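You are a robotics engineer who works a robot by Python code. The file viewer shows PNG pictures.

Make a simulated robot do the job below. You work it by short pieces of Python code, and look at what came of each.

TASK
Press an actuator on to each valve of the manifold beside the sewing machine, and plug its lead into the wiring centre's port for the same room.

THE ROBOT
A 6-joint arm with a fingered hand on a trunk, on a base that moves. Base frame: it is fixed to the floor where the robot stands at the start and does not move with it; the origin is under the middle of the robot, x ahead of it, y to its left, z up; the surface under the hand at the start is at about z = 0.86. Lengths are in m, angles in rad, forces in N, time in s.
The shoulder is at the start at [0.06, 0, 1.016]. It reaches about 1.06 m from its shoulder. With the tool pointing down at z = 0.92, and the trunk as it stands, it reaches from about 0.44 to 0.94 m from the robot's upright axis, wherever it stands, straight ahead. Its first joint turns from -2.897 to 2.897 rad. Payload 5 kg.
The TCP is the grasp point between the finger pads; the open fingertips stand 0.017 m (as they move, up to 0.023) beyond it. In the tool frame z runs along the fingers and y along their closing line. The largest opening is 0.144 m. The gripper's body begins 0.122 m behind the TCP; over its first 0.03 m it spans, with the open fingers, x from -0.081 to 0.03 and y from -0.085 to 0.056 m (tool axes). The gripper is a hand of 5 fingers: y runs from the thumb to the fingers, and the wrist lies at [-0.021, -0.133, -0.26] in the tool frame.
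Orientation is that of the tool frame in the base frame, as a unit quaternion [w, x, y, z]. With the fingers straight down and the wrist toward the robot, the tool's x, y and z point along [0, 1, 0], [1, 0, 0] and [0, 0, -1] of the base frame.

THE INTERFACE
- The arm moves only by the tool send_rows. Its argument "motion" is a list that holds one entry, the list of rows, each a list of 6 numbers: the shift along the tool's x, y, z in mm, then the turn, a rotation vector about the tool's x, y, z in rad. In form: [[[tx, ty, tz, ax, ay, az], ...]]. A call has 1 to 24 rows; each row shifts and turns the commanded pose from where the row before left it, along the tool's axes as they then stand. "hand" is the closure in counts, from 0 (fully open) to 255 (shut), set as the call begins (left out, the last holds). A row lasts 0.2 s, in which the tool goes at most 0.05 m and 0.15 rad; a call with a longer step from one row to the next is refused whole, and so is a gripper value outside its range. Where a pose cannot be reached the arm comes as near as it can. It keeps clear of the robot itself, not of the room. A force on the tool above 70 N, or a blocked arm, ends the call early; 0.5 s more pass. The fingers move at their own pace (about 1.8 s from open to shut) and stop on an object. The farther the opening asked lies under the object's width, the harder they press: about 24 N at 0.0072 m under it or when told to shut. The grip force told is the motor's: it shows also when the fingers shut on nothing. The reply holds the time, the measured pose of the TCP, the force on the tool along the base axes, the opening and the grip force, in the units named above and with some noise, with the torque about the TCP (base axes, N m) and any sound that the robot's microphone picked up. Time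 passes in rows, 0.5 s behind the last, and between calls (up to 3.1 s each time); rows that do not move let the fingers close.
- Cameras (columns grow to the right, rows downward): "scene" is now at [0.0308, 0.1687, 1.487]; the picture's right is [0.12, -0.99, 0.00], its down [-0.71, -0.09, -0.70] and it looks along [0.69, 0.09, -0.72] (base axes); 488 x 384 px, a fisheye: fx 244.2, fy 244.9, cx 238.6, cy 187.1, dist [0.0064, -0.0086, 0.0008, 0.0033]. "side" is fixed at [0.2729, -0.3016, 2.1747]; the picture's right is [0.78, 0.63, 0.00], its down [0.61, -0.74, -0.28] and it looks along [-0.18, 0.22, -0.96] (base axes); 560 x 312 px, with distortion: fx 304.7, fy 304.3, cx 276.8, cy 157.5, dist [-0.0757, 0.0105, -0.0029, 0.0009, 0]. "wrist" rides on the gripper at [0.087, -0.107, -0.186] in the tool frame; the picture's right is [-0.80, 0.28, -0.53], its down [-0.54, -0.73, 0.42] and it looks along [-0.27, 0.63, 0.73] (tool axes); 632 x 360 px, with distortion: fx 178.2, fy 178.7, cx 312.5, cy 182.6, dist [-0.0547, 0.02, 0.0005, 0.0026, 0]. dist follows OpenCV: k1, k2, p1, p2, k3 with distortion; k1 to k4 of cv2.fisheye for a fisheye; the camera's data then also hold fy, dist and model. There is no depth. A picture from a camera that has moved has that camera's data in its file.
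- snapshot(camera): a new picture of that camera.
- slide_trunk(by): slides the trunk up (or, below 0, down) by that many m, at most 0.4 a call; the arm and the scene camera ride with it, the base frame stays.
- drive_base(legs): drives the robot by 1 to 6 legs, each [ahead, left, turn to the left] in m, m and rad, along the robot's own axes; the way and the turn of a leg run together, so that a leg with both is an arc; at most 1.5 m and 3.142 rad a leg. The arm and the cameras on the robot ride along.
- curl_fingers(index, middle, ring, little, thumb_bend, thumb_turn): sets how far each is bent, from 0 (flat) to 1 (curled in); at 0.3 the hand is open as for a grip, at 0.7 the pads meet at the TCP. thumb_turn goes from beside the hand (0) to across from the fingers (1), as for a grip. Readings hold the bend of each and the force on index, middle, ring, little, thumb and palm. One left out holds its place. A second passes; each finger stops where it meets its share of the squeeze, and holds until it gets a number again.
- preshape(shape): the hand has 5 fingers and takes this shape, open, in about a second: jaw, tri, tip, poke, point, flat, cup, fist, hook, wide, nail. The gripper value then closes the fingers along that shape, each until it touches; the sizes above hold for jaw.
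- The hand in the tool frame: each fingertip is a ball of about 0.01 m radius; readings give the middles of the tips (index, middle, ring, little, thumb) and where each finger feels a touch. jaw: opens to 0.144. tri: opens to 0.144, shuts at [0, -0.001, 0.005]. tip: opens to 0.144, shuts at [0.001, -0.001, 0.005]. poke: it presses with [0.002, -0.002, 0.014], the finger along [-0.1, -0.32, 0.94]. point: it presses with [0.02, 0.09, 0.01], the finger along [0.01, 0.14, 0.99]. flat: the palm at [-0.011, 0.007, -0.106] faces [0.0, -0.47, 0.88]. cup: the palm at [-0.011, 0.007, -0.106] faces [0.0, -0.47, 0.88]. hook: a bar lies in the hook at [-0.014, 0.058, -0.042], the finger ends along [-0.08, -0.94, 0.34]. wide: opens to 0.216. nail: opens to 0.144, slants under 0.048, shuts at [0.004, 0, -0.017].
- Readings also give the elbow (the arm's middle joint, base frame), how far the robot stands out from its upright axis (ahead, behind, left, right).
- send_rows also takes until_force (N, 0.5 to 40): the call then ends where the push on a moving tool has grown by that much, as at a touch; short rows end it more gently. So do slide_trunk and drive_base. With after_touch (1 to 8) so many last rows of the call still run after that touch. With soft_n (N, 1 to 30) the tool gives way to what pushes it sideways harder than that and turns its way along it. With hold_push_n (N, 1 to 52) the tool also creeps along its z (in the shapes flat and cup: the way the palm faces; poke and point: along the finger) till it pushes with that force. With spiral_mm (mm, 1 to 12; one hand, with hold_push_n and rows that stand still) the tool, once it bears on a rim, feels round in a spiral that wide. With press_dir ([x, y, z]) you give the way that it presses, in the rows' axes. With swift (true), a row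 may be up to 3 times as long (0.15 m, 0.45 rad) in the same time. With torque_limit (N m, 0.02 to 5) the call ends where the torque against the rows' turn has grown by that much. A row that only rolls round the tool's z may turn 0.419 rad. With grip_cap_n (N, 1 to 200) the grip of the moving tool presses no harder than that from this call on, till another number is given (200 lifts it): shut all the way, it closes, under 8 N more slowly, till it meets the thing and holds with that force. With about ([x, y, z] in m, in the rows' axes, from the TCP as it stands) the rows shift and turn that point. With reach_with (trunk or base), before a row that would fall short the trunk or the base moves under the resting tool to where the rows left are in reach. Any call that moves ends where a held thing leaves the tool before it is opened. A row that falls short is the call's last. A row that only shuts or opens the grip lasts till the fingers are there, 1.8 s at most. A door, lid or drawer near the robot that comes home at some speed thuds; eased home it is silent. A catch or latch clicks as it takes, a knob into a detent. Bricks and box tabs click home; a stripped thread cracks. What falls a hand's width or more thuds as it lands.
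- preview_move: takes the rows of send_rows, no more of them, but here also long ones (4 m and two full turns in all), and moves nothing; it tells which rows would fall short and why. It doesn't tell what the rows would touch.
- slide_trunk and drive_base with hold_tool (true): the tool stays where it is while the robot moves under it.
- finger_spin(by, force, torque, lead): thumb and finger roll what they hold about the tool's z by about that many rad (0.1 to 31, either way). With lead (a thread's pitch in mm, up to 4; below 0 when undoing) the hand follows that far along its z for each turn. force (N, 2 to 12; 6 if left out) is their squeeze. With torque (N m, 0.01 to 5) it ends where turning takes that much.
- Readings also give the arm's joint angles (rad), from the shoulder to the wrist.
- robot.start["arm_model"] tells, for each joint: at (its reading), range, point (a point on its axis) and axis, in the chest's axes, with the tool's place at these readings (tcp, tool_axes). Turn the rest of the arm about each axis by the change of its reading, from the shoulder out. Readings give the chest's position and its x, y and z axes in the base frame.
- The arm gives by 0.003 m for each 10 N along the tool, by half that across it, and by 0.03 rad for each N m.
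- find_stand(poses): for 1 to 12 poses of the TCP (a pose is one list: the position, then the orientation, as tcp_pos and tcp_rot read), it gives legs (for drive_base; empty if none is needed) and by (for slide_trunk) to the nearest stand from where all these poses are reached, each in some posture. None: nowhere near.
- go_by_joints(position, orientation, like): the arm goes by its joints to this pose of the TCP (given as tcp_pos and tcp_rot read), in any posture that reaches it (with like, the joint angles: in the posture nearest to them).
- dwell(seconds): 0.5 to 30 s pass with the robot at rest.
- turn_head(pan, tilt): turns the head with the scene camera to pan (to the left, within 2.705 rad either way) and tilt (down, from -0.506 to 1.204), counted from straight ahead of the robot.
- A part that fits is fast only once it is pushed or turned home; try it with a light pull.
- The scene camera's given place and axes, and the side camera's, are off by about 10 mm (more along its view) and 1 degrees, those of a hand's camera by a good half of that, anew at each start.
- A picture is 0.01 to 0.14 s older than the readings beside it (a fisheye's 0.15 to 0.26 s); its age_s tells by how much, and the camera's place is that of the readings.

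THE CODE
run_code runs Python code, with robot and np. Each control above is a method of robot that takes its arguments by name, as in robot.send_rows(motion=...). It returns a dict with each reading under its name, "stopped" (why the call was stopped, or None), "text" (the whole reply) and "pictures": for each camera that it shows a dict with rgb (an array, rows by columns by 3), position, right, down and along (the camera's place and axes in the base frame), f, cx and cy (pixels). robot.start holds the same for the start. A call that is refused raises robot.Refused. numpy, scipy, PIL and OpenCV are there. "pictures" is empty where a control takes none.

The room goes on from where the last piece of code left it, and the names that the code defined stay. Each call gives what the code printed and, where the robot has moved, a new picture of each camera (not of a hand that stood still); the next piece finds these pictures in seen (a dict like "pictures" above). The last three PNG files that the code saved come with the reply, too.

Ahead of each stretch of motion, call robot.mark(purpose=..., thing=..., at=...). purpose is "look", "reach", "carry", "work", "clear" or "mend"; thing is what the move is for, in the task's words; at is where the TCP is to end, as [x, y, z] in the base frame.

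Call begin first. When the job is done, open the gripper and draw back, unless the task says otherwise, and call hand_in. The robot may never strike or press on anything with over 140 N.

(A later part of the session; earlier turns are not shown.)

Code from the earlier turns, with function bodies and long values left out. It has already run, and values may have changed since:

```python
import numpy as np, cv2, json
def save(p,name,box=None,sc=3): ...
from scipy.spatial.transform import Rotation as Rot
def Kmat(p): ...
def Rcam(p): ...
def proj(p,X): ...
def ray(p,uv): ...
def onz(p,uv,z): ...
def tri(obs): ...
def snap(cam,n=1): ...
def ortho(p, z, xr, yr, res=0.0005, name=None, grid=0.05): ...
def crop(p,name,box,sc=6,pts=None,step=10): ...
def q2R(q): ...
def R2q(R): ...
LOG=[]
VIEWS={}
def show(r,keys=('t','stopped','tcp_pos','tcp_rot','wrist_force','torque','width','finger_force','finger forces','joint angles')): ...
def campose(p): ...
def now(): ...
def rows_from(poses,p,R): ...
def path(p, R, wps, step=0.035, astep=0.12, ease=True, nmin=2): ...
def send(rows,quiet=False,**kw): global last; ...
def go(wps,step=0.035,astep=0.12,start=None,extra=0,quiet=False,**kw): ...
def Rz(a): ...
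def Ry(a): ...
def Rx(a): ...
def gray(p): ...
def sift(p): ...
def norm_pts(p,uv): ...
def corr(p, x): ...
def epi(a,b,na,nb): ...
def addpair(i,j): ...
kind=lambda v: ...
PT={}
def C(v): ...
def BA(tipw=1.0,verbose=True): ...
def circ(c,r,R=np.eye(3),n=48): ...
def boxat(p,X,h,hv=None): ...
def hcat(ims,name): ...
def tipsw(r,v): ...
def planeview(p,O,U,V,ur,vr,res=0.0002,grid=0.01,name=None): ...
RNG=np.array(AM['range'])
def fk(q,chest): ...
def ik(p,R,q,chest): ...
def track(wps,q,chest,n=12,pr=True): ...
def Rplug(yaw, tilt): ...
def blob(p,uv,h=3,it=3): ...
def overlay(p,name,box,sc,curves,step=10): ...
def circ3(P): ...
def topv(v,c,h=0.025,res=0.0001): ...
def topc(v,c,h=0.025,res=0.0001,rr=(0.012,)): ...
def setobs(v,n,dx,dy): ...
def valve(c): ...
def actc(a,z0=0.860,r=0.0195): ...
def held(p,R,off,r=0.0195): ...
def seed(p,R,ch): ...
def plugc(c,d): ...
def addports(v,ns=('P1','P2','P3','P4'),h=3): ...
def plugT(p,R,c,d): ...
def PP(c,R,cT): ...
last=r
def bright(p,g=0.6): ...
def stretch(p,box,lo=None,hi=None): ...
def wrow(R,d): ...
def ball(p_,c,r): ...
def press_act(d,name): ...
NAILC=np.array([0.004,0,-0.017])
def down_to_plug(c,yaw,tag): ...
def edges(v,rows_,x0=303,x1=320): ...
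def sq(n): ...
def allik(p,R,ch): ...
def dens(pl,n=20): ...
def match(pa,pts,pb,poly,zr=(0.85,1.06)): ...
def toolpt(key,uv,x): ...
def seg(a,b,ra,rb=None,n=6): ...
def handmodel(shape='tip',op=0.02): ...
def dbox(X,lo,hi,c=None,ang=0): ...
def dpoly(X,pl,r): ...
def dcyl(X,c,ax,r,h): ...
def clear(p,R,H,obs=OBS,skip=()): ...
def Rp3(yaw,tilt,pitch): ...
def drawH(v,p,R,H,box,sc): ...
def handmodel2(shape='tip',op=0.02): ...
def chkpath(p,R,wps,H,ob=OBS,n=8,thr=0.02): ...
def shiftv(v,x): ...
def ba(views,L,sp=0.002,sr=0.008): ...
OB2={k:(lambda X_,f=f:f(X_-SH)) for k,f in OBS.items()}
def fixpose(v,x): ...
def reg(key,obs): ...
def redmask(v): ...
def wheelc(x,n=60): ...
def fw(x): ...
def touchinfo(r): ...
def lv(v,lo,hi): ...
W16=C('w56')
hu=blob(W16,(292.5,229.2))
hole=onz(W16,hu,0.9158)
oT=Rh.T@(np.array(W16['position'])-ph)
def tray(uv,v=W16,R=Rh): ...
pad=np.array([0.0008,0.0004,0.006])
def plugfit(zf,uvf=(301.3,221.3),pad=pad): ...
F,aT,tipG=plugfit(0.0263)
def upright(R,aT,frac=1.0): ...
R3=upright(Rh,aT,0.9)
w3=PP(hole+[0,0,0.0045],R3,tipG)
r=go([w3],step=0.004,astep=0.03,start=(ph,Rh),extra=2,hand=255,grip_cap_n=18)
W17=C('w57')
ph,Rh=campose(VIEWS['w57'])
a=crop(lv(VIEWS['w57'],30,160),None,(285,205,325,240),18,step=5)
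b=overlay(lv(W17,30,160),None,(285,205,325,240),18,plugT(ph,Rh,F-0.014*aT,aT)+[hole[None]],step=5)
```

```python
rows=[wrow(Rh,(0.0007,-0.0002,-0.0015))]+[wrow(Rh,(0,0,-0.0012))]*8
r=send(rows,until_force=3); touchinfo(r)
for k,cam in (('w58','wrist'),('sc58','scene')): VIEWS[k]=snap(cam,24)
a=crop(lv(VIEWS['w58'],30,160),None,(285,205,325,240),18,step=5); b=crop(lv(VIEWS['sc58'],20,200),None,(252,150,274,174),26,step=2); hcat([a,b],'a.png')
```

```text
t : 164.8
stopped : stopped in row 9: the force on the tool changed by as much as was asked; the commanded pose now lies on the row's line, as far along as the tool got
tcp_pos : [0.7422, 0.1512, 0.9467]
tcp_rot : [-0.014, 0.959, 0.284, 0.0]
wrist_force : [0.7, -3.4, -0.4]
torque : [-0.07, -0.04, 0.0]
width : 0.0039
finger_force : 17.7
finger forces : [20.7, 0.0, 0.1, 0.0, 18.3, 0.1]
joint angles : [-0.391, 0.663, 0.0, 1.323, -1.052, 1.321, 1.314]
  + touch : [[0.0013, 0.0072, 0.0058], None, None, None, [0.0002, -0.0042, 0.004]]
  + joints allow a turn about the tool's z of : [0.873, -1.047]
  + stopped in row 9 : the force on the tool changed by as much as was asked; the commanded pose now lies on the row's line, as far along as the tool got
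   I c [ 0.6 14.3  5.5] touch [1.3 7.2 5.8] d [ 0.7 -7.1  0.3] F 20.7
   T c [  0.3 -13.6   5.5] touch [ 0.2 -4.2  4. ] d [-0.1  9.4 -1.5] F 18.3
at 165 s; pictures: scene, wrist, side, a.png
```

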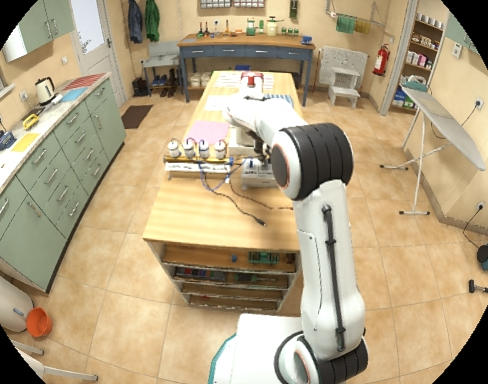

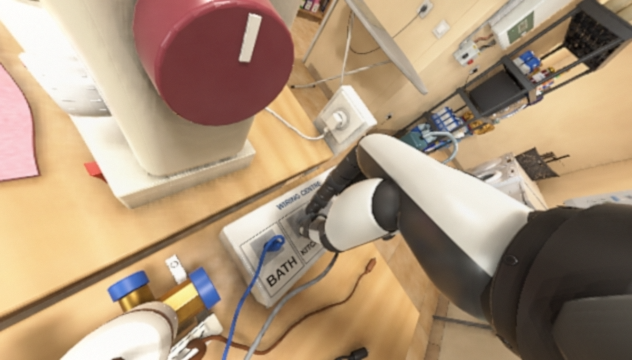

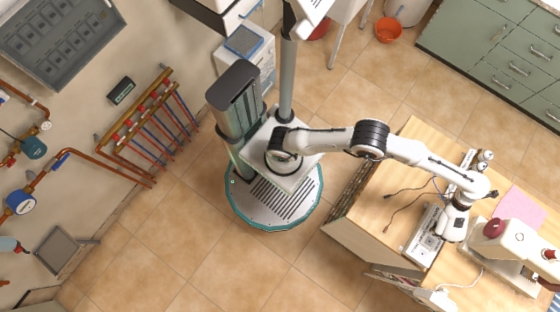

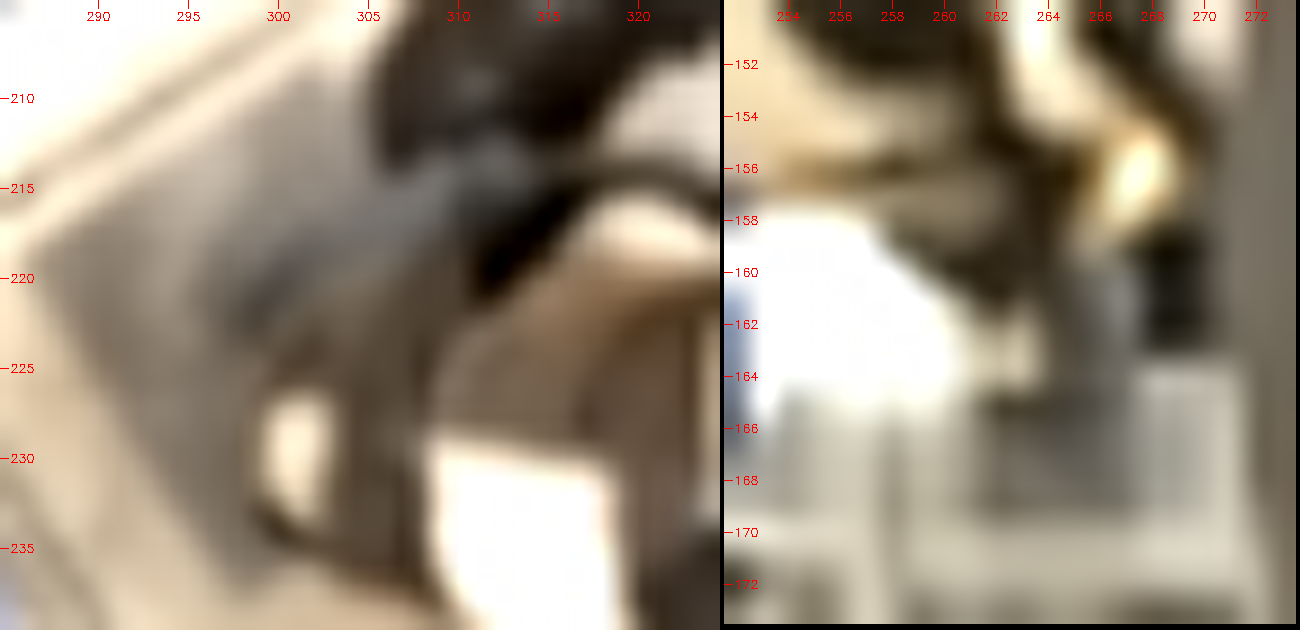

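```python
rows=[wrow(Rh,(0.0002,-0.0009,-0.0008))]+[wrow(Rh,(0,0,-0.0012))]*10
r=send(rows,until_force=16); touchinfo(r); print(r['text'][-400:])
for k,cam in (('w59','wrist'),('sc59','scene')): VIEWS[k]=snap(cam,24)
a=crop(lv(VIEWS['w59'],30,160),None,(285,205,325,240),18,step=5); b=crop(lv(VIEWS['sc59'],20,200),None,(246,150,274,174),22,step=2); hcat([a,b],'a.png')
```

```text
t : 167.4
stopped : None
tcp_pos : [0.7424, 0.1522, 0.9394]
tcp_rot : [-0.016, 0.959, 0.284, 0.002]
wrist_force : [-0.7, -1.3, 8.7]
torque : [0.0, 0.01, -0.01]
width : 0.0041
finger_force : 18.3
finger forces : [20.9, 0.1, 0.0, 0.0, 21.2, 0.0]
joint angles : [-0.387, 0.672, 0.0, 1.33, -1.049, 1.302, 1.332]
  + touch : [[0.0007, 0.007, 0.0061], None, None, None, [-0.0001, -0.0056, 0.0049]]
  + joints allow a turn about the tool's z of : [0.873, -0.873]
  + heard : snap
   I c [ 0.6 14.3  5.5] touch [0.7 7.  6.1] d [ 0.1 -7.3  0.6] F 20.9
   T c [ -1.  -13.2   4.5] touch [-0.1 -5.6  4.9] d [0.9 7.6 0.4] F 21.2
9, 1.302, 1.332]
elbow: [0.2886, 0.0939, 1.3412]
joints allow a turn about the tool's z of: [0.873, -0.873]
trunk travel left (down, up): [-0.497, 0.093]
robot x, y, heading: [-0.003, -0.0016, 0.001]
stands out: [0.8, 0.319, 0.319, 0.319]
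chest position: [0.0006, 0.0017, 1.0872]
chest axes: [[1.0, 0.0, -0.0009], [0.0, 1.0, -0.0009], [0.0009, 0.0009, 1.0]]
head pan, tilt: [0.124, 0.799]
heard: snap
at 167 s; pictures: scene, wrist, side, a.png
```

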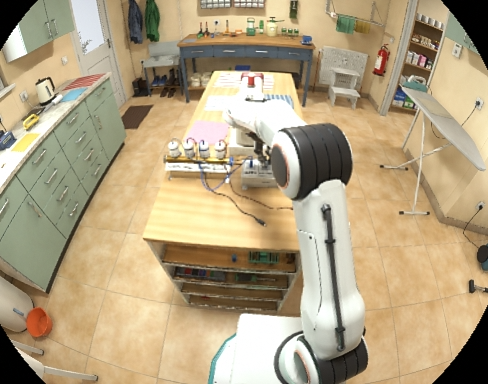

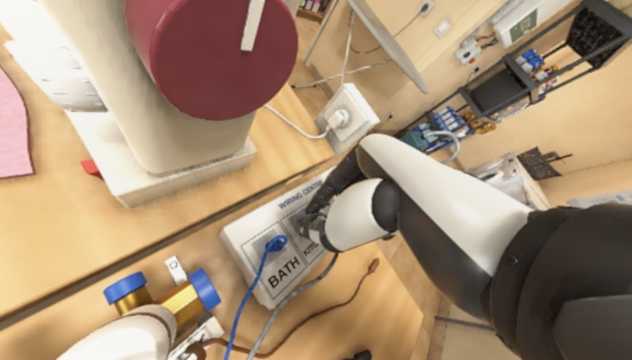

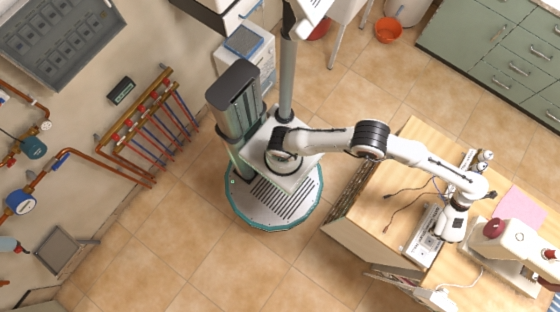

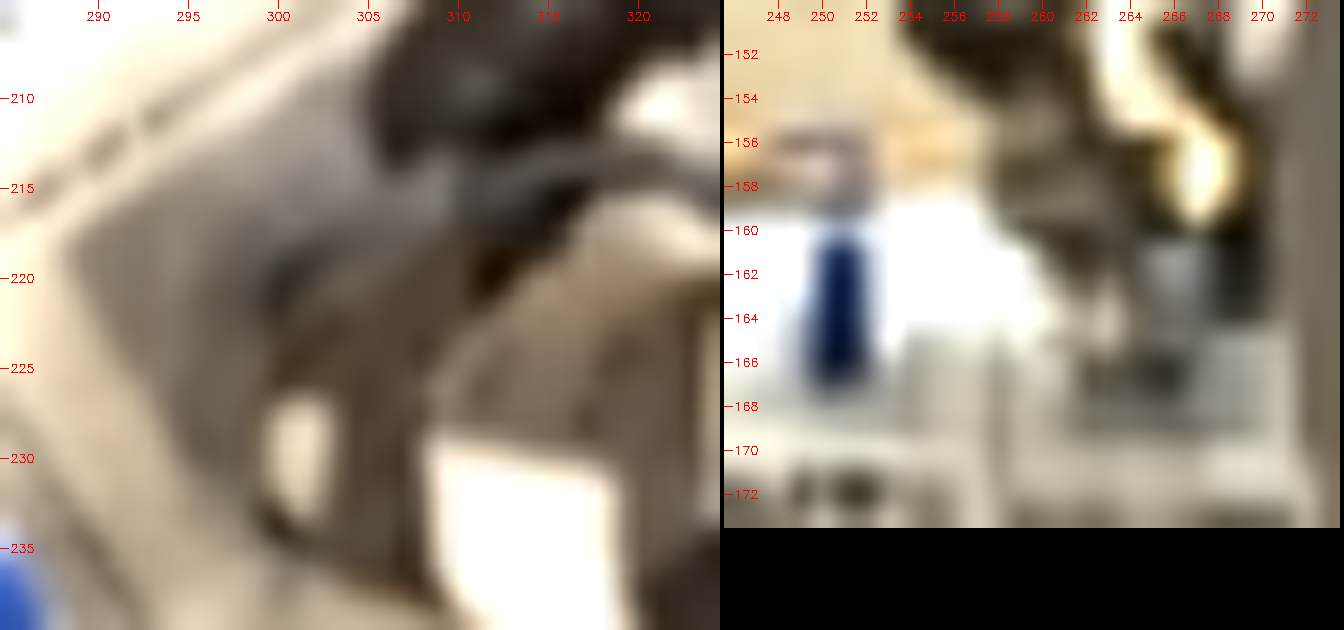

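```python
r=send([wrow(Rh,(0,0,0.003))]*3+[[0.]*6]*3); touchinfo(r)
```

```text
t : 168.7
stopped : None
tcp_pos : [0.7425, 0.1518, 0.9395]
tcp_rot : [-0.017, 0.959, 0.283, -0.001]
wrist_force : [0.4, 0.3, -7.4]
torque : [-0.04, 0.01, 0.02]
width : 0.0039
finger_force : 17.8
finger forces : [18.8, 0.0, 0.1, 0.0, 18.1, 0.0]
joint angles : [-0.389, 0.67, 0.0, 1.328, -1.049, 1.309, 1.325]
  + mean force : [0.05, -0.72, -6.91]
  + touch : [[0.0017, 0.0067, 0.0061], None, None, None, [0.0005, -0.0059, 0.0046]]
  + joints allow a turn about the tool's z of : [0.873, -0.873]
   I c [ 0.6 14.3  5.5] touch [1.7 6.7 6.1] d [ 1.1 -7.6  0.6] F 18.8
   T c [ -1.  -13.2   4.5] touch [ 0.5 -5.9  4.6] d [1.5 7.3 0.1] F 18.1
at 169 s; pictures: scene, wrist, side
```

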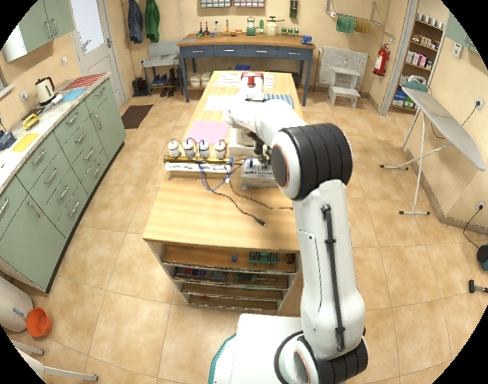

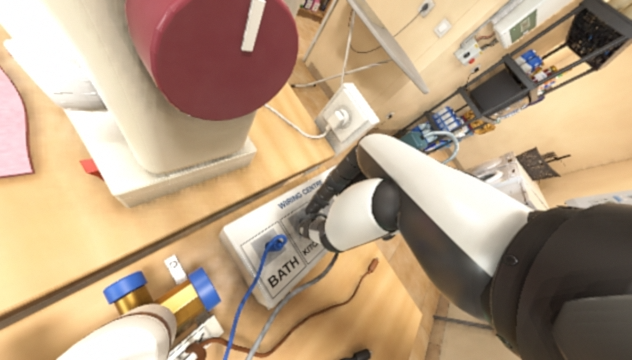

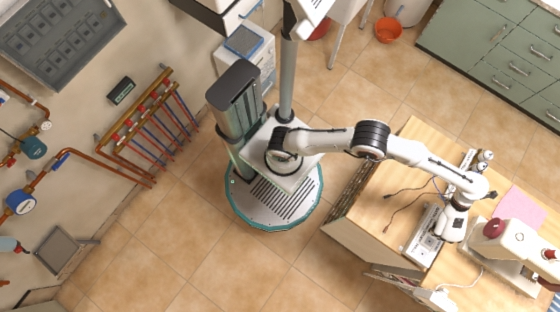

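```python
for k,cam in (('w60','wrist'),('sd60','side'),('sc60','scene')): VIEWS[k]=snap(cam,16)
ims=[ortho(C(k),0.8675,(0.44,0.68),(-0.03,0.25),0.0005,grid=0.02) for k in ('w60','sd60','sc60')]; hcat(ims,'a.png')
tipB=np.array([0.0234,-0.0019,0.001])
print(RNG)
for port in ('P3','P4'):
    for cz in (1.18,1.088,0.95,0.8,0.7):
        s_=''
        for yaw in (80,90,100,110,120,130,140):
            p,R=PP(PT[port]-[0,0,0.008],Rplug(yaw,60),tipB)
            q,e,sv=ik(p,R,np.array([0.1,0.5,0,1.6,1.4,1.2,-2.9]),np.array([0,0,cz])); s_+=' | %d j5 %.2f j6 %.2f j7 %.2f'%(yaw,q[4],q[5],q[6])
        print(port,cz,s_)
```

```text
[[-2.8623  2.8623]
 [-1.4661  2.0595]
 [ 0.      0.    ]
 [ 0.0349  2.5656]
 [-2.8623  2.8623]
 [-2.8623  2.8623]
 [-3.002   3.002 ]]
P3 1.18  | 80 j5 2.17 j6 0.94 j7 -4.31 | 90 j5 1.83 j6 1.01 j7 -4.20 | 100 j5 1.52 j6 1.11 j7 -4.11 | 110 j5 1.24 j6 1.24 j7 -4.06 | 120 j5 0.99 j6 1.40 j7 -4.04 | 130 j5 0.76 j6 1.58 j7 -4.05 | 140 j5 0.55 j6 1.79 j7 -4.09
P3 1.088  | 80 j5 2.07 j6 0.78 j7 -4.08 | 90 j5 1.72 j6 0.92 j7 -3.96 | 100 j5 1.42 j6 1.07 j7 -3.90 | 110 j5 1.16 j6 1.25 j7 -3.89 | 120 j5 0.93 j6 1.43 j7 -3.90 | 130 j5 0.71 j6 1.64 j7 -3.95 | 140 j5 0.51 j6 1.86 j7 -4.02
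P3 0.95  | 80 j5 1.71 j6 0.60 j7 -3.53 | 90 j5 1.42 j6 0.83 j7 -3.51 | 100 j5 1.19 j6 1.07 j7 -3.54 | 110 j5 0.99 j6 1.29 j7 -3.60 | 120 j5 0.81 j6 1.52 j7 -3.68 | 130 j5 0.63 j6 1.76 j7 -3.77 | 140 j5 0.43 j6 2.01 j7 -3.89
P3 0.8  | 80 j5 1.07 j6 0.61 j7 -2.81 | 90 j5 1.02 j6 0.89 j7 -3.00 | 100 j5 0.92 j6 1.15 j7 -3.15 | 110 j5 0.81 j6 1.41 j7 -3.29 | 120 j5 0.68 j6 1.67 j7 -3.42 | 130 j5 0.53 j6 1.94 j7 -3.56 | 140 j5 0.35 j6 2.24 j7 -3.72
P3 0.7  | 80 j5 0.71 j6 0.75 j7 -2.46 | 90 j5 0.77 j6 1.01 j7 -2.73 | 100 j5 0.75 j6 1.27 j7 -2.93 | 110 j5 0.68 j6 1.53 j7 -3.10 | 120 j5 0.59 j6 1.80 j7 -3.25 | 130 j5 0.46 j6 2.10 j7 -3.40 | 140 j5 0.27 j6 2.51 j7 -3.51
P4 1.18  | 80 j5 2.00 j6 0.97 j7 -4.26 | 90 j5 1.67 j6 1.06 j7 -4.16 | 100 j5 1.38 j6 1.17 j7 -4.09 | 110 j5 1.12 j6 1.32 j7 -4.05 | 120 j5 0.88 j6 1.48 j7 -4.04 | 130 j5 0.66 j6 1.68 j7 -4.07 | 140 j5 0.44 j6 1.90 j7 -4.13
P4 1.088  | 80 j5 1.89 j6 0.85 j7 -4.02 | 90 j5 1.56 j6 0.99 j7 -3.93 | 100 j5 1.28 j6 1.16 j7 -3.90 | 110 j5 1.04 j6 1.34 j7 -3.90 | 120 j5 0.82 j6 1.53 j7 -3.93 | 130 j5 0.61 j6 1.74 j7 -3.98 | 140 j5 0.40 j6 1.98 j7 -4.07
P4 0.95  | 80 j5 1.56 j6 0.72 j7 -3.51 | 90 j5 1.30 j6 0.95 j7 -3.52 | 100 j5 1.09 j6 1.18 j7 -3.57 | 110 j5 0.90 j6 1.41 j7 -3.64 | 120 j5 0.72 j6 1.64 j7 -3.73 | 130 j5 0.53 j6 1.88 j7 -3.83 | 140 j5 0.33 j6 2.15 j7 -3.96
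P4 0.8  | 80 j5 1.05 j6 0.75 j7 -2.91 | 90 j5 0.98 j6 1.02 j7 -3.08 | 100 j5 0.87 j6 1.28 j7 -3.23 | 110 j5 0.74 j6 1.54 j7 -3.36 | 120 j5 0.60 j6 1.80 j7 -3.49 | 130 j5 0.44 j6 2.08 j7 -3.64 | 140 j5 0.23 j6 2.42 j7 -3.82
P4 0.7  | 80 j5 0.76 j6 0.88 j7 -2.61 | 90 j5 0.77 j6 1.14 j7 -2.84 | 100 j5 0.72 j6 1.40 j7 -3.02 | 110 j5 0.64 j6 1.66 j7 -3.18 | 120 j5 0.53 j6 1.94 j7 -3.33 | 130 j5 0.38 j6 2.26 j7 -3.47 | 140 j5 0.15 j6 2.67 j7 -3.69
at 169 s; pictures: a.png
```

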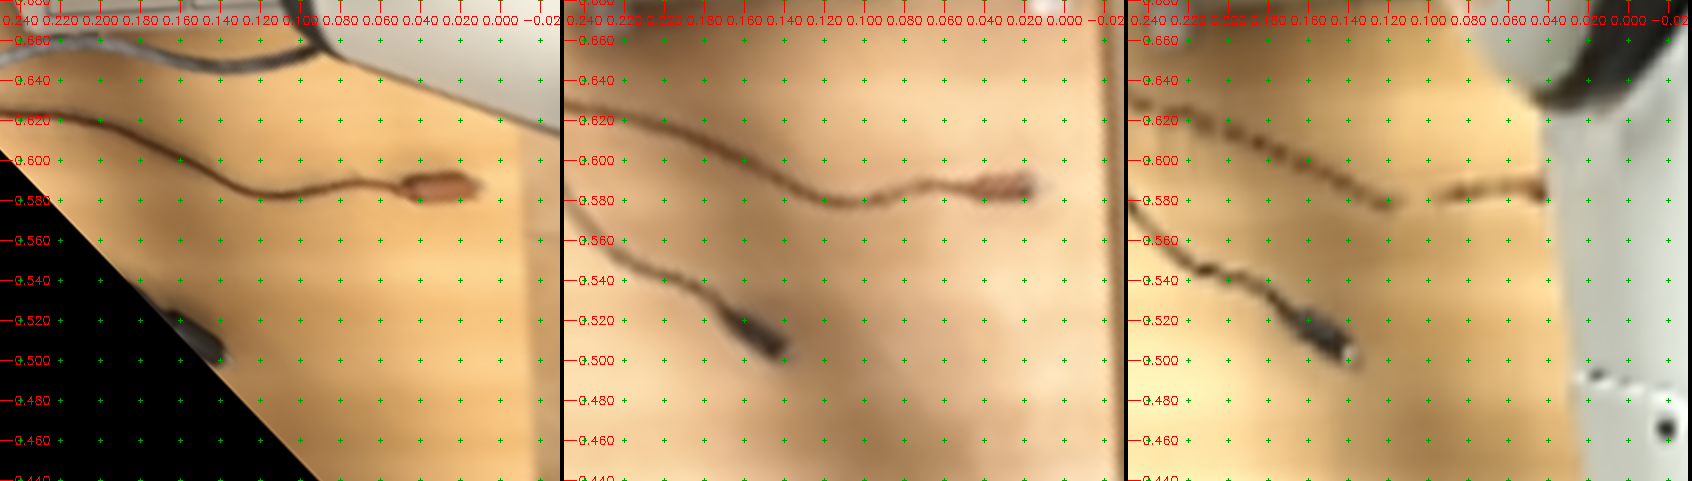

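```python
ch=np.array(last['chest position']); q0=np.array(last['joint angles'])
def q7(v): return np.array([v[0],v[1],0,*v[2:]],float)
qb=q7([-0.27,0.96,1.18,-2.63,-2.21,1.23])
cB_=NAILC
BR=np.array([0.5865,0.030,0.8675]); Rb=Rplug(182,-30)
pg=BR-Rb@NAILC
qg=ik(pg,Rb,qb,ch)[0]; print('grasp',qg.round(2))
def jpath(qa,qb_,n=10,H=handmodel2('tip',0.03)):
    pa,pb=fk(qa,ch)[0],fk(qb_,ch)[0]
    for s in np.linspace(0,1,n+1):
        q=qa+(qb_-qa)*s; p,R,_,pts=fk(q,ch); u=(pb-pa)/np.linalg.norm(pb-pa); t_=np.clip((p-pa)@u,0,np.linalg.norm(pb-pa)); dev=np.linalg.norm(p-pa-t_*u)
        A=np.concatenate(list(H.values())); W=A[:,:3]@R.T+p
        c=clear(p,R,H,{k:v for k,v in OB2.items() if 'lead' not in k}); k=min(c,key=lambda k:c[k][0])
        print('%.1f'%s,p.round(3),'dev %.3f'%dev,'low %.3f'%(W[:,2]-A[:,3]).min(),k,round(c[k][0]*1000),'wrist',pts[-2].round(2))
for A_,B_ in ((((0.66,0.15,1.05),Rplug(-45,-30)),((0.587,0.06,1.02),Rplug(182,-30))),(((0.62,0.14,1.05),Rplug(-40,-35)),((0.56,0.14,1.03),Rplug(100,15))),(((0.62,0.14,1.05),Rplug(-40,-35)),((0.56,0.12,1.03),Rplug(140,-5)))):
    qa=track([A_],q0,ch)[-1][0]; qB=track([B_],qg,ch)[-1][0]; jpath(qa,qB); print()
```

```text
grasp [-0.27  0.96  0.    1.2  -2.63 -2.19  1.24]
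[0.66 0.15 1.05] [-0.34  0.03  2.08 -1.07  0.56  1.88] sv 0.059 min 0.059 err 0.0000 
[0.587 0.06  1.02 ] [-0.32  0.8   1.04 -2.05 -2.91  1.77] sv 0.022 min 0.022 err 0.0000 LIMIT
0.0 [0.66 0.15 1.05] dev 0.000 low 1.036 wc 120 wrist [0.46 0.14 1.26]
0.1 [0.709 0.229 1.091] dev 0.102 low 1.073 wheel 98 wrist [0.49 0.15 1.27]
0.2 [0.721 0.308 1.121] dev 0.184 low 1.099 V 90 wrist [0.52 0.16 1.27]
0.3 [0.701 0.374 1.133] dev 0.242 low 1.108 V 103 wrist [0.55 0.17 1.27]
0.4 [0.658 0.414 1.125] dev 0.275 low 1.099 V 109 wrist [0.58 0.17 1.27]
0.5 [0.606 0.421 1.101] dev 0.281 low 1.076 V 124 wrist [0.6  0.18 1.27]
0.6 [0.559 0.392 1.067] dev 0.263 low 1.044 V 133 wrist [0.63 0.19 1.27]
0.7 [0.527 0.331 1.033] dev 0.225 low 1.013 V 147 wrist [0.65 0.2  1.26]
0.8 [0.52  0.246 1.009] dev 0.173 low 0.993 table 132 wrist [0.67 0.2  1.25]
0.9 [0.54  0.151 1.003] dev 0.097 low 0.989 table 128 wrist [0.7  0.21 1.24]
1.0 [0.587 0.06  1.02 ] dev 0.000 low 1.006 wc 114 wrist [0.72 0.21 1.23]

[0.62 0.14 1.05] [-0.28 -0.12  2.27 -1.09  0.33  1.98] sv 0.035 min 0.035 err 0.0000 
[0.56 0.14 1.03] [-0.    0.14  1.88 -2.   -1.33  1.34] sv 0.120 min 0.073 err 0.0000 
0.0 [0.62 0.14 1.05] dev 0.000 low 1.036 wc 127 wrist [0.41 0.1  1.25]
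0.1 [0.64  0.159 1.068] dev 0.033 low 1.051 bplug 138 wrist [0.42 0.09 1.26]
0.2 [0.651 0.178 1.082] dev 0.059 low 1.062 bplug 138 wrist [0.44 0.08 1.26]
0.3 [0.656 0.194 1.09 ] dev 0.076 low 1.068 V 142 wrist [0.45 0.08 1.26]
0.4 [0.654 0.207 1.093] dev 0.086 low 1.069 V 132 wrist [0.46 0.07 1.27]
0.5 [0.646 0.214 1.09 ] dev 0.088 low 1.066 V 125 wrist [0.48 0.06 1.27]
0.6 [0.634 0.215 1.082] dev 0.083 low 1.059 V 125 wrist [0.49 0.05 1.28]
0.7 [0.619 0.209 1.071] dev 0.072 low 1.049 V 132 wrist [0.5  0.04 1.28]
0.8 [0.601 0.194 1.058] dev 0.056 low 1.038 wc 147 wrist [0.51 0.03 1.28]
0.9 [0.581 0.171 1.043] dev 0.032 low 1.026 wc 146 wrist [0.53 0.01 1.28]
1.0 [0.56 0.14 1.03] dev 0.000 low 1.015 wc 150 wrist [0.54 0.   1.29]

[0.62 0.14 1.05] [-0.28 -0.12  2.27 -1.09  0.33  1.98] sv 0.035 min 0.035 err 0.0000 
[0.56 0.12 1.03] [-0.11  0.58  1.27 -1.92 -2.27  1.65] sv 0.075 min 0.067 err 0.0000 
0.0 [0.62 0.14 1.05] dev 0.000 low 1.036 wc 127 wrist [0.41 0.1  1.25]
0.1 [0.658 0.193 1.087] dev 0.075 low 1.069 bplug 137 wrist [0.44 0.1  1.26]
0.2 [0.677 0.243 1.115] dev 0.134 low 1.094 V 122 wrist [0.47 0.1  1.27]
0.3 [0.678 0.285 1.133] dev 0.177 low 1.109 V 120 wrist [0.5  0.1  1.28]
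0.4 [0.665 0.316 1.137] dev 0.201 low 1.112 V 122 wrist [0.53 0.1  1.28]
0.5 [0.644 0.329 1.13 ] dev 0.207 low 1.104 V 124 wrist [0.56 0.1  1.29]
0.6 [0.618 0.324 1.112] dev 0.194 low 1.088 V 128 wrist [0.59 0.09 1.29]
0.7 [0.594 0.299 1.089] dev 0.166 low 1.067 V 138 wrist [0.62 0.09 1.29]
0.8 [0.574 0.254 1.064] dev 0.124 low 1.045 V 143 wrist [0.64 0.08 1.29]
0.9 [0.562 0.193 1.043] dev 0.069 low 1.026 wc 149 wrist [0.67 0.08 1.29]
1.0 [0.56 0.12 1.03] dev 0.000 low 1.015 wc 141 wrist [0.69 0.07 1.29]
at 169 s; pictures: none, as the robot has not moved
```

```python
A_=(np.array((0.635,0.14,1.04)),Rplug(-45,-30)); B_=(np.array((0.565,0.11,1.01)),Rplug(122,5))
qa=track([A_],q0,ch)[-1][0]; qB=track([B_],qg,ch)[-1][0]; jpath(qa,qB)
print('route')
wp=[PP((0.58,0.06,0.955),Rplug(155,-15),NAILC),PP(BR+[0,0.004,0.035],Rplug(182,-30),NAILC),PP(BR,Rb,NAILC),PP(BR+[0,0,0.025],Rb,NAILC),PP((0.62,0.05,0.945),Rplug(160,0),NAILC),PP((0.70,0.08,0.985),Rplug(128,40),NAILC),PP(PT['P3']+[0,0,0.02],Rplug(112,60),tipB),PP(PT['P3']-[0,0,0.015],Rplug(112,60),tipB)]
track(wp,qB,ch)
OB3={k:v for k,v in OB2.items() if 'lead' not in k}; OB3['gplug']=lambda X_:dcyl(X_,(0.7424,0.1515,0.935),(0,0,1),0.007,0.02)
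chkpath(B_[0],B_[1],wp,handmodel2('nail',0.01),OB3,thr=0.03)
for yaw in (85,95,105,115,125,135):
    for port in ('P3','P4'):
        p,R=PP(PT[port]-[0,0,0.015],Rplug(yaw,60),tipB); c=clear(p,R,handmodel2('nail',0.006),OB3); print(yaw,port,{k:(round(v[0]*1000),v[1]) for k,v in c.items() if v[0]<0.05})
```

```text
[0.635 0.14  1.04 ] [-0.33 -0.03  2.17 -1.11  0.53  1.94] sv 0.056 min 0.056 err 0.0000 
[0.565 0.11  1.01 ] [ 0.01  0.42  1.56 -1.99 -1.82  1.41] sv 0.103 min 0.072 err 0.0000 
0.0 [0.635 0.14  1.04 ] dev 0.000 low 1.026 wc 113 wrist [0.44 0.13 1.25]
0.1 [0.672 0.172 1.066] dev 0.055 low 1.048 bplug 119 wrist [0.46 0.12 1.26]
0.2 [0.695 0.203 1.086] dev 0.099 low 1.065 wheel 113 wrist [0.48 0.11 1.26]
0.3 [0.704 0.231 1.097] dev 0.128 low 1.074 wheel 103 wrist [0.5  0.1  1.27]
0.4 [0.701 0.252 1.1  ] dev 0.144 low 1.076 V 98 wrist [0.52 0.09 1.27]
0.5 [0.689 0.263 1.095] dev 0.145 low 1.070 V 88 wrist [0.54 0.08 1.27]
0.6 [0.669 0.261 1.081] dev 0.132 low 1.058 V 83 wrist [0.56 0.07 1.27]
0.7 [0.644 0.245 1.063] dev 0.108 low 1.041 V 93 wrist [0.58 0.05 1.27]
0.8 [0.617 0.214 1.043] dev 0.076 low 1.024 wc 122 wrist [0.6  0.03 1.27]
0.9 [0.59  0.169 1.024] dev 0.044 low 1.007 wc 121 wrist [0.62 0.02 1.27]
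1.0 [0.565 0.11  1.01 ] dev 0.000 low 0.995 wc 128 wrist [ 0.63 -0.    1.27]
route
[0.5798 0.0595 0.9375] [-0.12  0.82  1.14 -2.1  -2.37  1.53] sv 0.062 min 0.062 err 0.0000 
[0.5867 0.029  0.8858] [-0.27  0.91  1.19 -2.57 -2.28  1.28] sv 0.070 min 0.061 err 0.0000 
[0.5867 0.025  0.8508] [-0.27  0.96  1.2  -2.63 -2.19  1.24] sv 0.073 min 0.070 err 0.0000 
[0.5867 0.025  0.8758] [-0.27  0.92  1.2  -2.6  -2.25  1.26] sv 0.072 min 0.072 err 0.0000 
[0.6214 0.0538 0.928 ] [-0.04  0.85  1.06 -2.06 -2.31  1.23] sv 0.059 min 0.059 err 0.0000 
[0.711  0.0886 0.9745] [ 0.18  0.64  1.43 -1.72 -1.64  0.64] sv 0.096 min 0.062 err 0.0000 
[0.7546 0.0969 0.9566] [ 0.19  0.59  1.74 -1.34 -1.29  0.02] sv 0.111 min 0.098 err 0.0000 
[0.7546 0.0969 0.9216] [ 0.19  0.65  1.74 -1.31 -1.28 -0.05] sv 0.111 min 0.111 err 0.0000 
[0.58  0.06  0.938] {}
[0.587 0.029 0.886] {}
[0.587 0.025 0.851] {'table': (-4, 'itip', np.float64(1.0)), 'wc': (28, 'thumb', np.float64(1.0))}
[0.587 0.025 0.876] {'wc': (28, 'thumb', np.float64(0.12)), 'table': (-1, 'itip', np.float64(0.12))}
[0.621 0.054 0.928] {'table': (27, 'itip', np.float64(0.12)), 'wc': (28, 'ttip', np.float64(0.5))}
[0.711 0.089 0.975] {}
[0.755 0.097 0.957] {'gplug': (25, 'index', np.float64(1.0))}
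[0.755 0.097 0.922] {'gplug': (24, 'index', np.float64(0.38)), 'wc': (0, 'itip', np.float64(1.0))}
85 P3 {'wc': (0, 'itip'), 'gplug': (8, 'index')}
85 P4 {'wc': (0, 'itip')}
95 P3 {'wc': (0, 'itip'), 'gplug': (15, 'index')}
95 P4 {'wc': (0, 'itip')}
105 P3 {'wc': (0, 'itip'), 'gplug': (21, 'index')}
105 P4 {'wc': (0, 'itip')}
115 P3 {'wc': (0, 'itip'), 'gplug': (27, 'index')}
115 P4 {'wc': (0, 'itip')}
125 P3 {'wc': (0, 'itip'), 'gplug': (33, 'index')}
125 P4 {'wc': (0, 'itip')}
135 P3 {'wc': (0, 'itip'), 'gplug': (38, 'itip')}
135 P4 {'wc': (0, 'itip'), 'socket': (49, 'ttip')}
at 169 s; pictures: none, as the robot has not moved
```

```python
ph,Rh=campose(VIEWS['w60']); ph=ph+[0,0,0.004]
robot.mark(purpose='clear',thing='grey KITCHEN plug',at=[float(x) for x in A_[0]])
rows=[[0.]*6]*2+path(ph,Rh,[(ph+[0.001,0,0.03],Rh),(np.array([0.725,0.143,1.015]),Rplug(-54,-8)),A_],step=0.028,astep=0.12); print(len(rows))
r=send(rows,hand=205,grip_cap_n=200)
for k,cam in (('w61','wrist'),('sc61','scene')): VIEWS[k]=snap(cam,12)
crop(VIEWS['w61'],'a.png',(130,120,400,340),4,step=20);
```

```text
10
t : 172.7
stopped : None
tcp_pos : [0.6338, 0.141, 1.0383]
tcp_rot : [-0.098, 0.891, 0.37, 0.244]
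wrist_force : [0.2, -0.1, 0.5]
torque : [0.0, 0.03, 0.01]
width : 0.0304
finger_force : 0.0
finger forces : [0.0, 0.0, 0.1, 0.0, 0.1, 0.0]
joint angles : [-0.335, -0.031, 0.0, 2.178, -1.141, 0.524, 1.979]
  + joints allow a turn about the tool's z of : [3.142, -0.349]
at 173 s; pictures: scene, wrist, side, a.png
```

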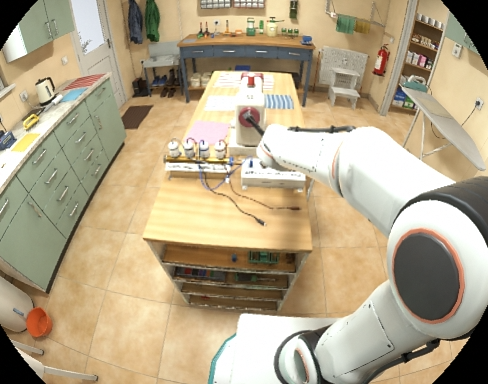

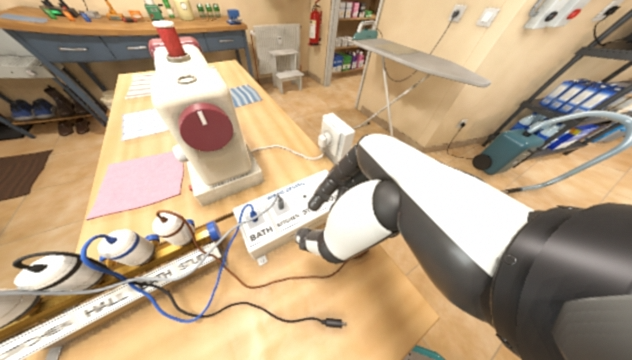

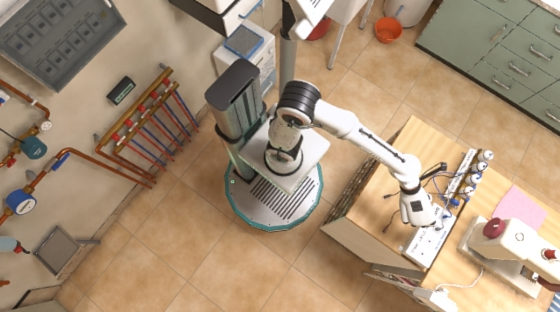

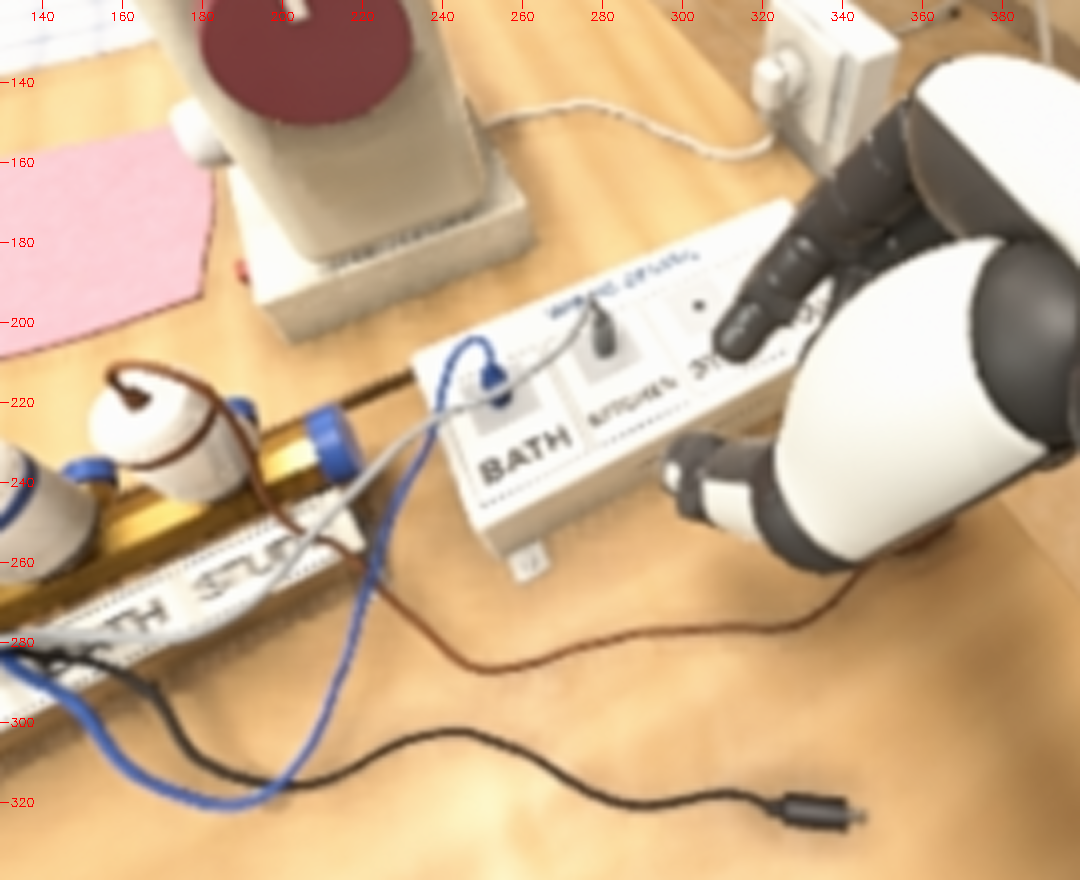

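```python
robot.mark(purpose='reach',thing='brown STUDY plug',at=[float(x) for x in pg.round(3)])
r=robot.go_by_joints(position=[float(x) for x in B_[0]],orientation=[float(x) for x in R2q(B_[1])],like=[float(x) for x in qB]); show(r); last=r; LOG.append(r)
if not r['stopped'] and r['joint angles'][5]<0:
    r=robot.preshape(shape='nail'); show(r,keys=('t','width')); last=r
for k,cam in (('w62','wrist'),('sc62','scene'),('sd62','side')): VIEWS[k]=snap(cam,12)
ims=[ortho(C(k),0.8675,(0.46,0.64),(-0.02,0.20),0.0004,grid=0.02) for k in ('w62','w61','sd62')]; hcat(ims,'a.png')
```

```text
t : 177.3
stopped : None
tcp_pos : [0.5645, 0.1098, 1.0106]
tcp_rot : [0.043, -0.274, 0.961, 0.012]
wrist_force : [-0.3, 0.5, -0.4]
torque : [-0.02, 0.0, -0.01]
width : 0.0304
finger_force : 0.1
finger forces : [0.1, 0.0, 0.0, 0.1, 0.1, 0.0]
joint angles : [0.009, 0.419, 0.0, 1.55, -1.99, -1.822, 1.41]
t : 178.2
width : 0.1306
at 187 s; pictures: scene, wrist, side, a.png
```

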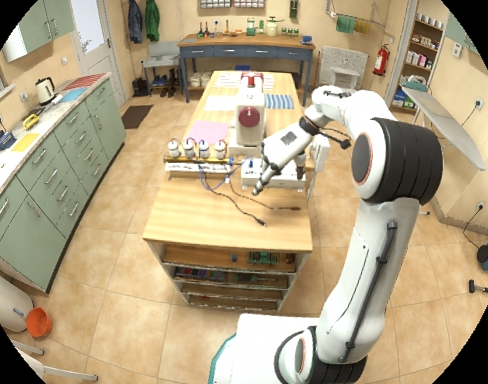

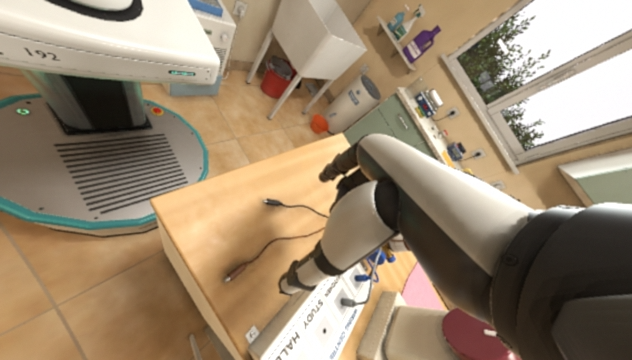

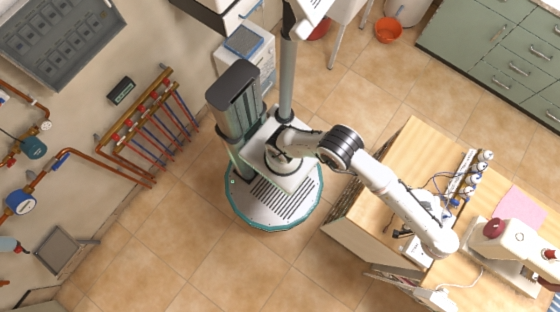

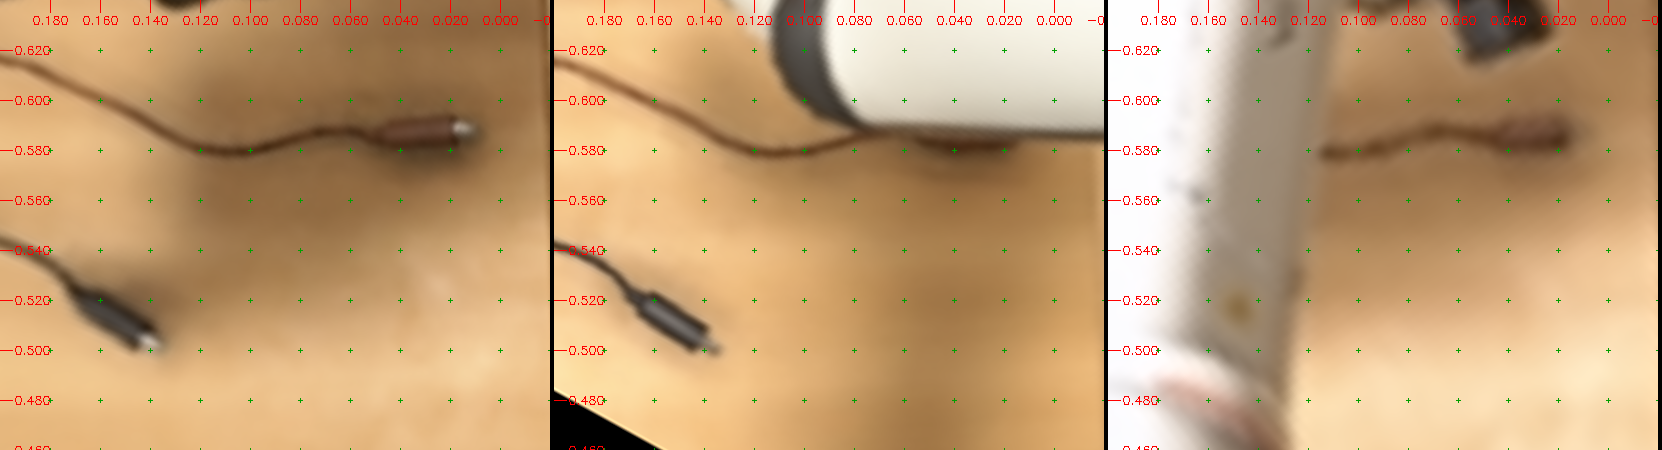

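```python
cN=np.array([0.004,-0.001,-0.010]); dBv=np.array([0.866,0,0.5])
BR=np.array([0.587,0.0315,0.8675]); Rb=Rplug(184,-30); db=Rb@dBv
wgb=PP(BR-0.004*db,Rb,cN); whb=(wgb[0]+[0,0,0.026],Rb); print(wgb[0])
ph,Rh=B_
wps=[PP((0.58,0.062,0.95),Rplug(158,-16),NAILC),whb]
track(wps+[wgb],np.array(last['joint angles']),ch)
r=go(wps,step=0.02,astep=0.11,start=(ph,Rh),extra=1,hand=210,grip_cap_n=200)
VIEWS['w63']=snap('wrist',10); W=C('w63'); ph,Rh=campose(VIEWS['w63'])
a=overlay(bright(W,0.8),None,(270,185,345,250),11,plugc(BR,db),step=5); b=crop(bright(W,0.8),None,(270,185,345,250),11,step=5); hcat([a,b],'a.png'); print(ph,whb[0],r['fingertips'])
```

```text
[0.5858 0.0339 0.8568]
[0.5797 0.0612 0.9326] [-0.14  0.83  1.13 -2.13 -2.38  1.51] sv 0.061 min 0.061 err 0.0000 
[0.5858 0.0339 0.8828] [-0.29  0.9   1.21 -2.6  -2.25  1.25] sv 0.072 min 0.061 err 0.0000 
[0.5858 0.0339 0.8568] [-0.29  0.94  1.21 -2.64 -2.19  1.22] sv 0.074 min 0.072 err 0.0000 
t : 192.1
stopped : None
tcp_pos : [0.5855, 0.0341, 0.8832]
tcp_rot : [0.18, 0.706, -0.658, 0.19]
wrist_force : [0.3, 0.0, 0.1]
torque : [-0.03, 0.01, 0.01]
width : 0.0259
finger_force : 0.1
finger forces : [0.1, 0.0, 0.0, 0.0, 0.1, 0.0]
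joint angles : [-0.288, 0.909, 0.0, 1.199, -2.597, -2.264, 1.262]
  + joints allow a turn about the tool's z of : [1.92, -0.524]
[0.5858 0.0339 0.884 ] [0.5858 0.0339 0.8828] [[0.0036, 0.0233, -0.0161], [-0.0123, -0.0049, -0.0651], [-0.0354, -0.0103, -0.079], [-0.0518, -0.0113, -0.0874], [0.0028, -0.0243, -0.0179]]
at 192 s; pictures: scene, wrist, side, a.png
```

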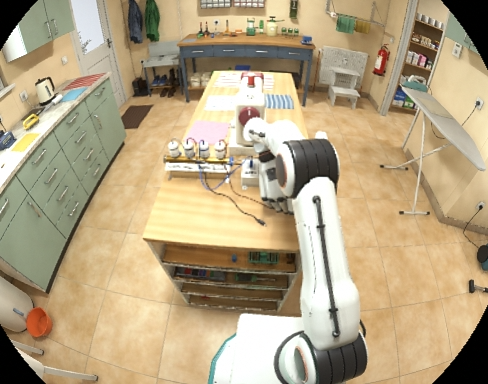

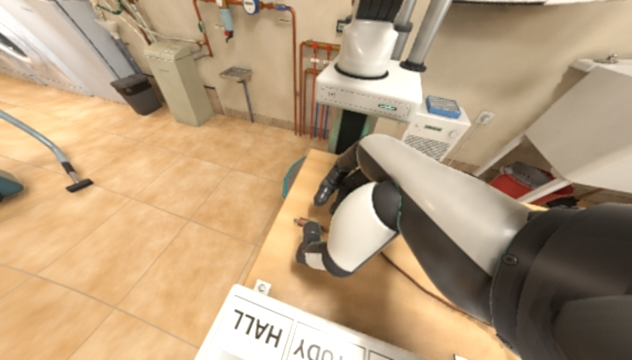

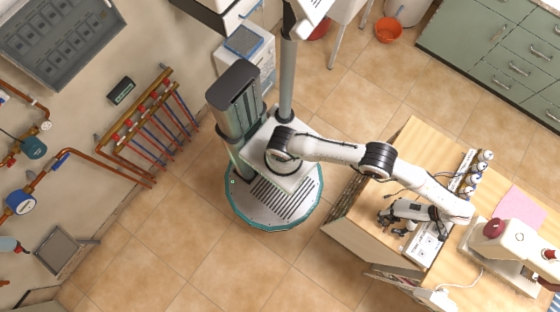

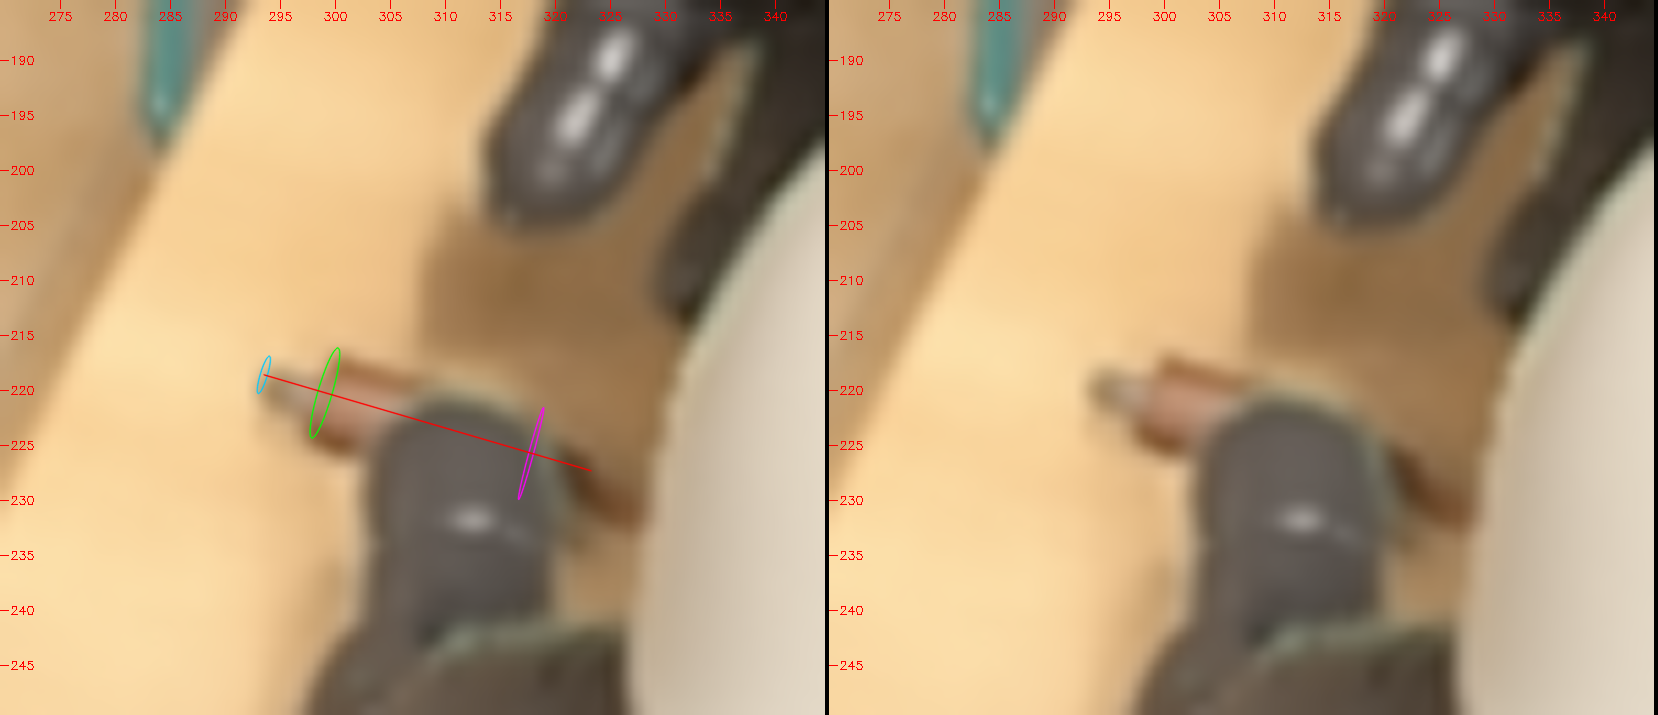

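```python
nT=[-0.5,0,0.866]
rows=[wrow(Rh,(0.0006,0,-0.005))]*2+[wrow(Rh,(0,0,-0.005))]*2+[wrow(Rh,(0,0,-0.002))]*6
r=send(rows,until_force=3,quiet=True); print(r['stopped'],r['tcp_pos'],r['wrist_force'],r['finger forces']); touchinfo(r)
VIEWS['w64']=snap('wrist',4)
if r['stopped']:
    r=send([[0.]*6]*2,hold_push_n=3,press_dir=nT,quiet=True); print(r['tcp_pos'],r['wrist_force'],r['finger forces']); touchinfo(r)
    r=send([[0.]*6]*4,hand=255,grip_cap_n=5,hold_push_n=3,press_dir=nT); touchinfo(r)
VIEWS['w65']=snap('wrist',6)
hcat([crop(bright(VIEWS[k],0.8),None,(280,185,345,240),12,step=5) for k in ('w64','w65')],'a.png')
```

```text
stopped in row 10: the force on the tool changed by as much as was asked; the commanded pose now lies on the row's line, as far along as the tool got [0.5866, 0.0343, 0.8551] [0.0, 0.8, -0.9] [0.1, 0.0, 0.1, 0.0, 0.4, 0.1]
[0.5863, 0.0344, 0.8546] [0.5, -1.2, 3.0] [2.0, 0.0, 0.0, 0.1, 2.0, 0.0]
   I c [  4.7  23.9 -16.8] touch [-3.8 15.7 -7.1] d [-8.5 -8.2  9.7] F 2.0
   T c [  3.7 -24.1 -18. ] touch [ -2.5 -26.3  -8.4] d [-6.2 -2.2  9.6] F 2.0
t : 196.7
stopped : None
tcp_pos : [0.587, 0.0336, 0.8551]
tcp_rot : [0.178, 0.705, -0.659, 0.191]
wrist_force : [1.1, 0.2, 1.8]
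torque : [0.02, -0.06, 0.01]
width : 0.0081
finger_force : 3.5
finger forces : [1.9, 0.0, 0.0, 0.0, 4.2, 0.0]
joint angles : [-0.286, 0.953, 0.0, 1.194, -2.635, -2.197, 1.23]
  + mean force : [0.64, 0.2, 3.54]
  + touch : [[0.0028, 0.0038, -0.0134], None, None, None, [-0.0012, -0.0148, -0.0108]]
  + joints allow a turn about the tool's z of : [1.92, -0.524]
   I c [  5.7  12.  -16.2] touch [  2.8   3.8 -13.4] d [-2.9 -8.2  2.8] F 1.9
   T c [  3.5 -17.5 -17.5] touch [ -1.2 -14.8 -10.8] d [-4.7  2.7  6.7] F 4.2
at 197 s; pictures: scene, wrist, side, a.png
```

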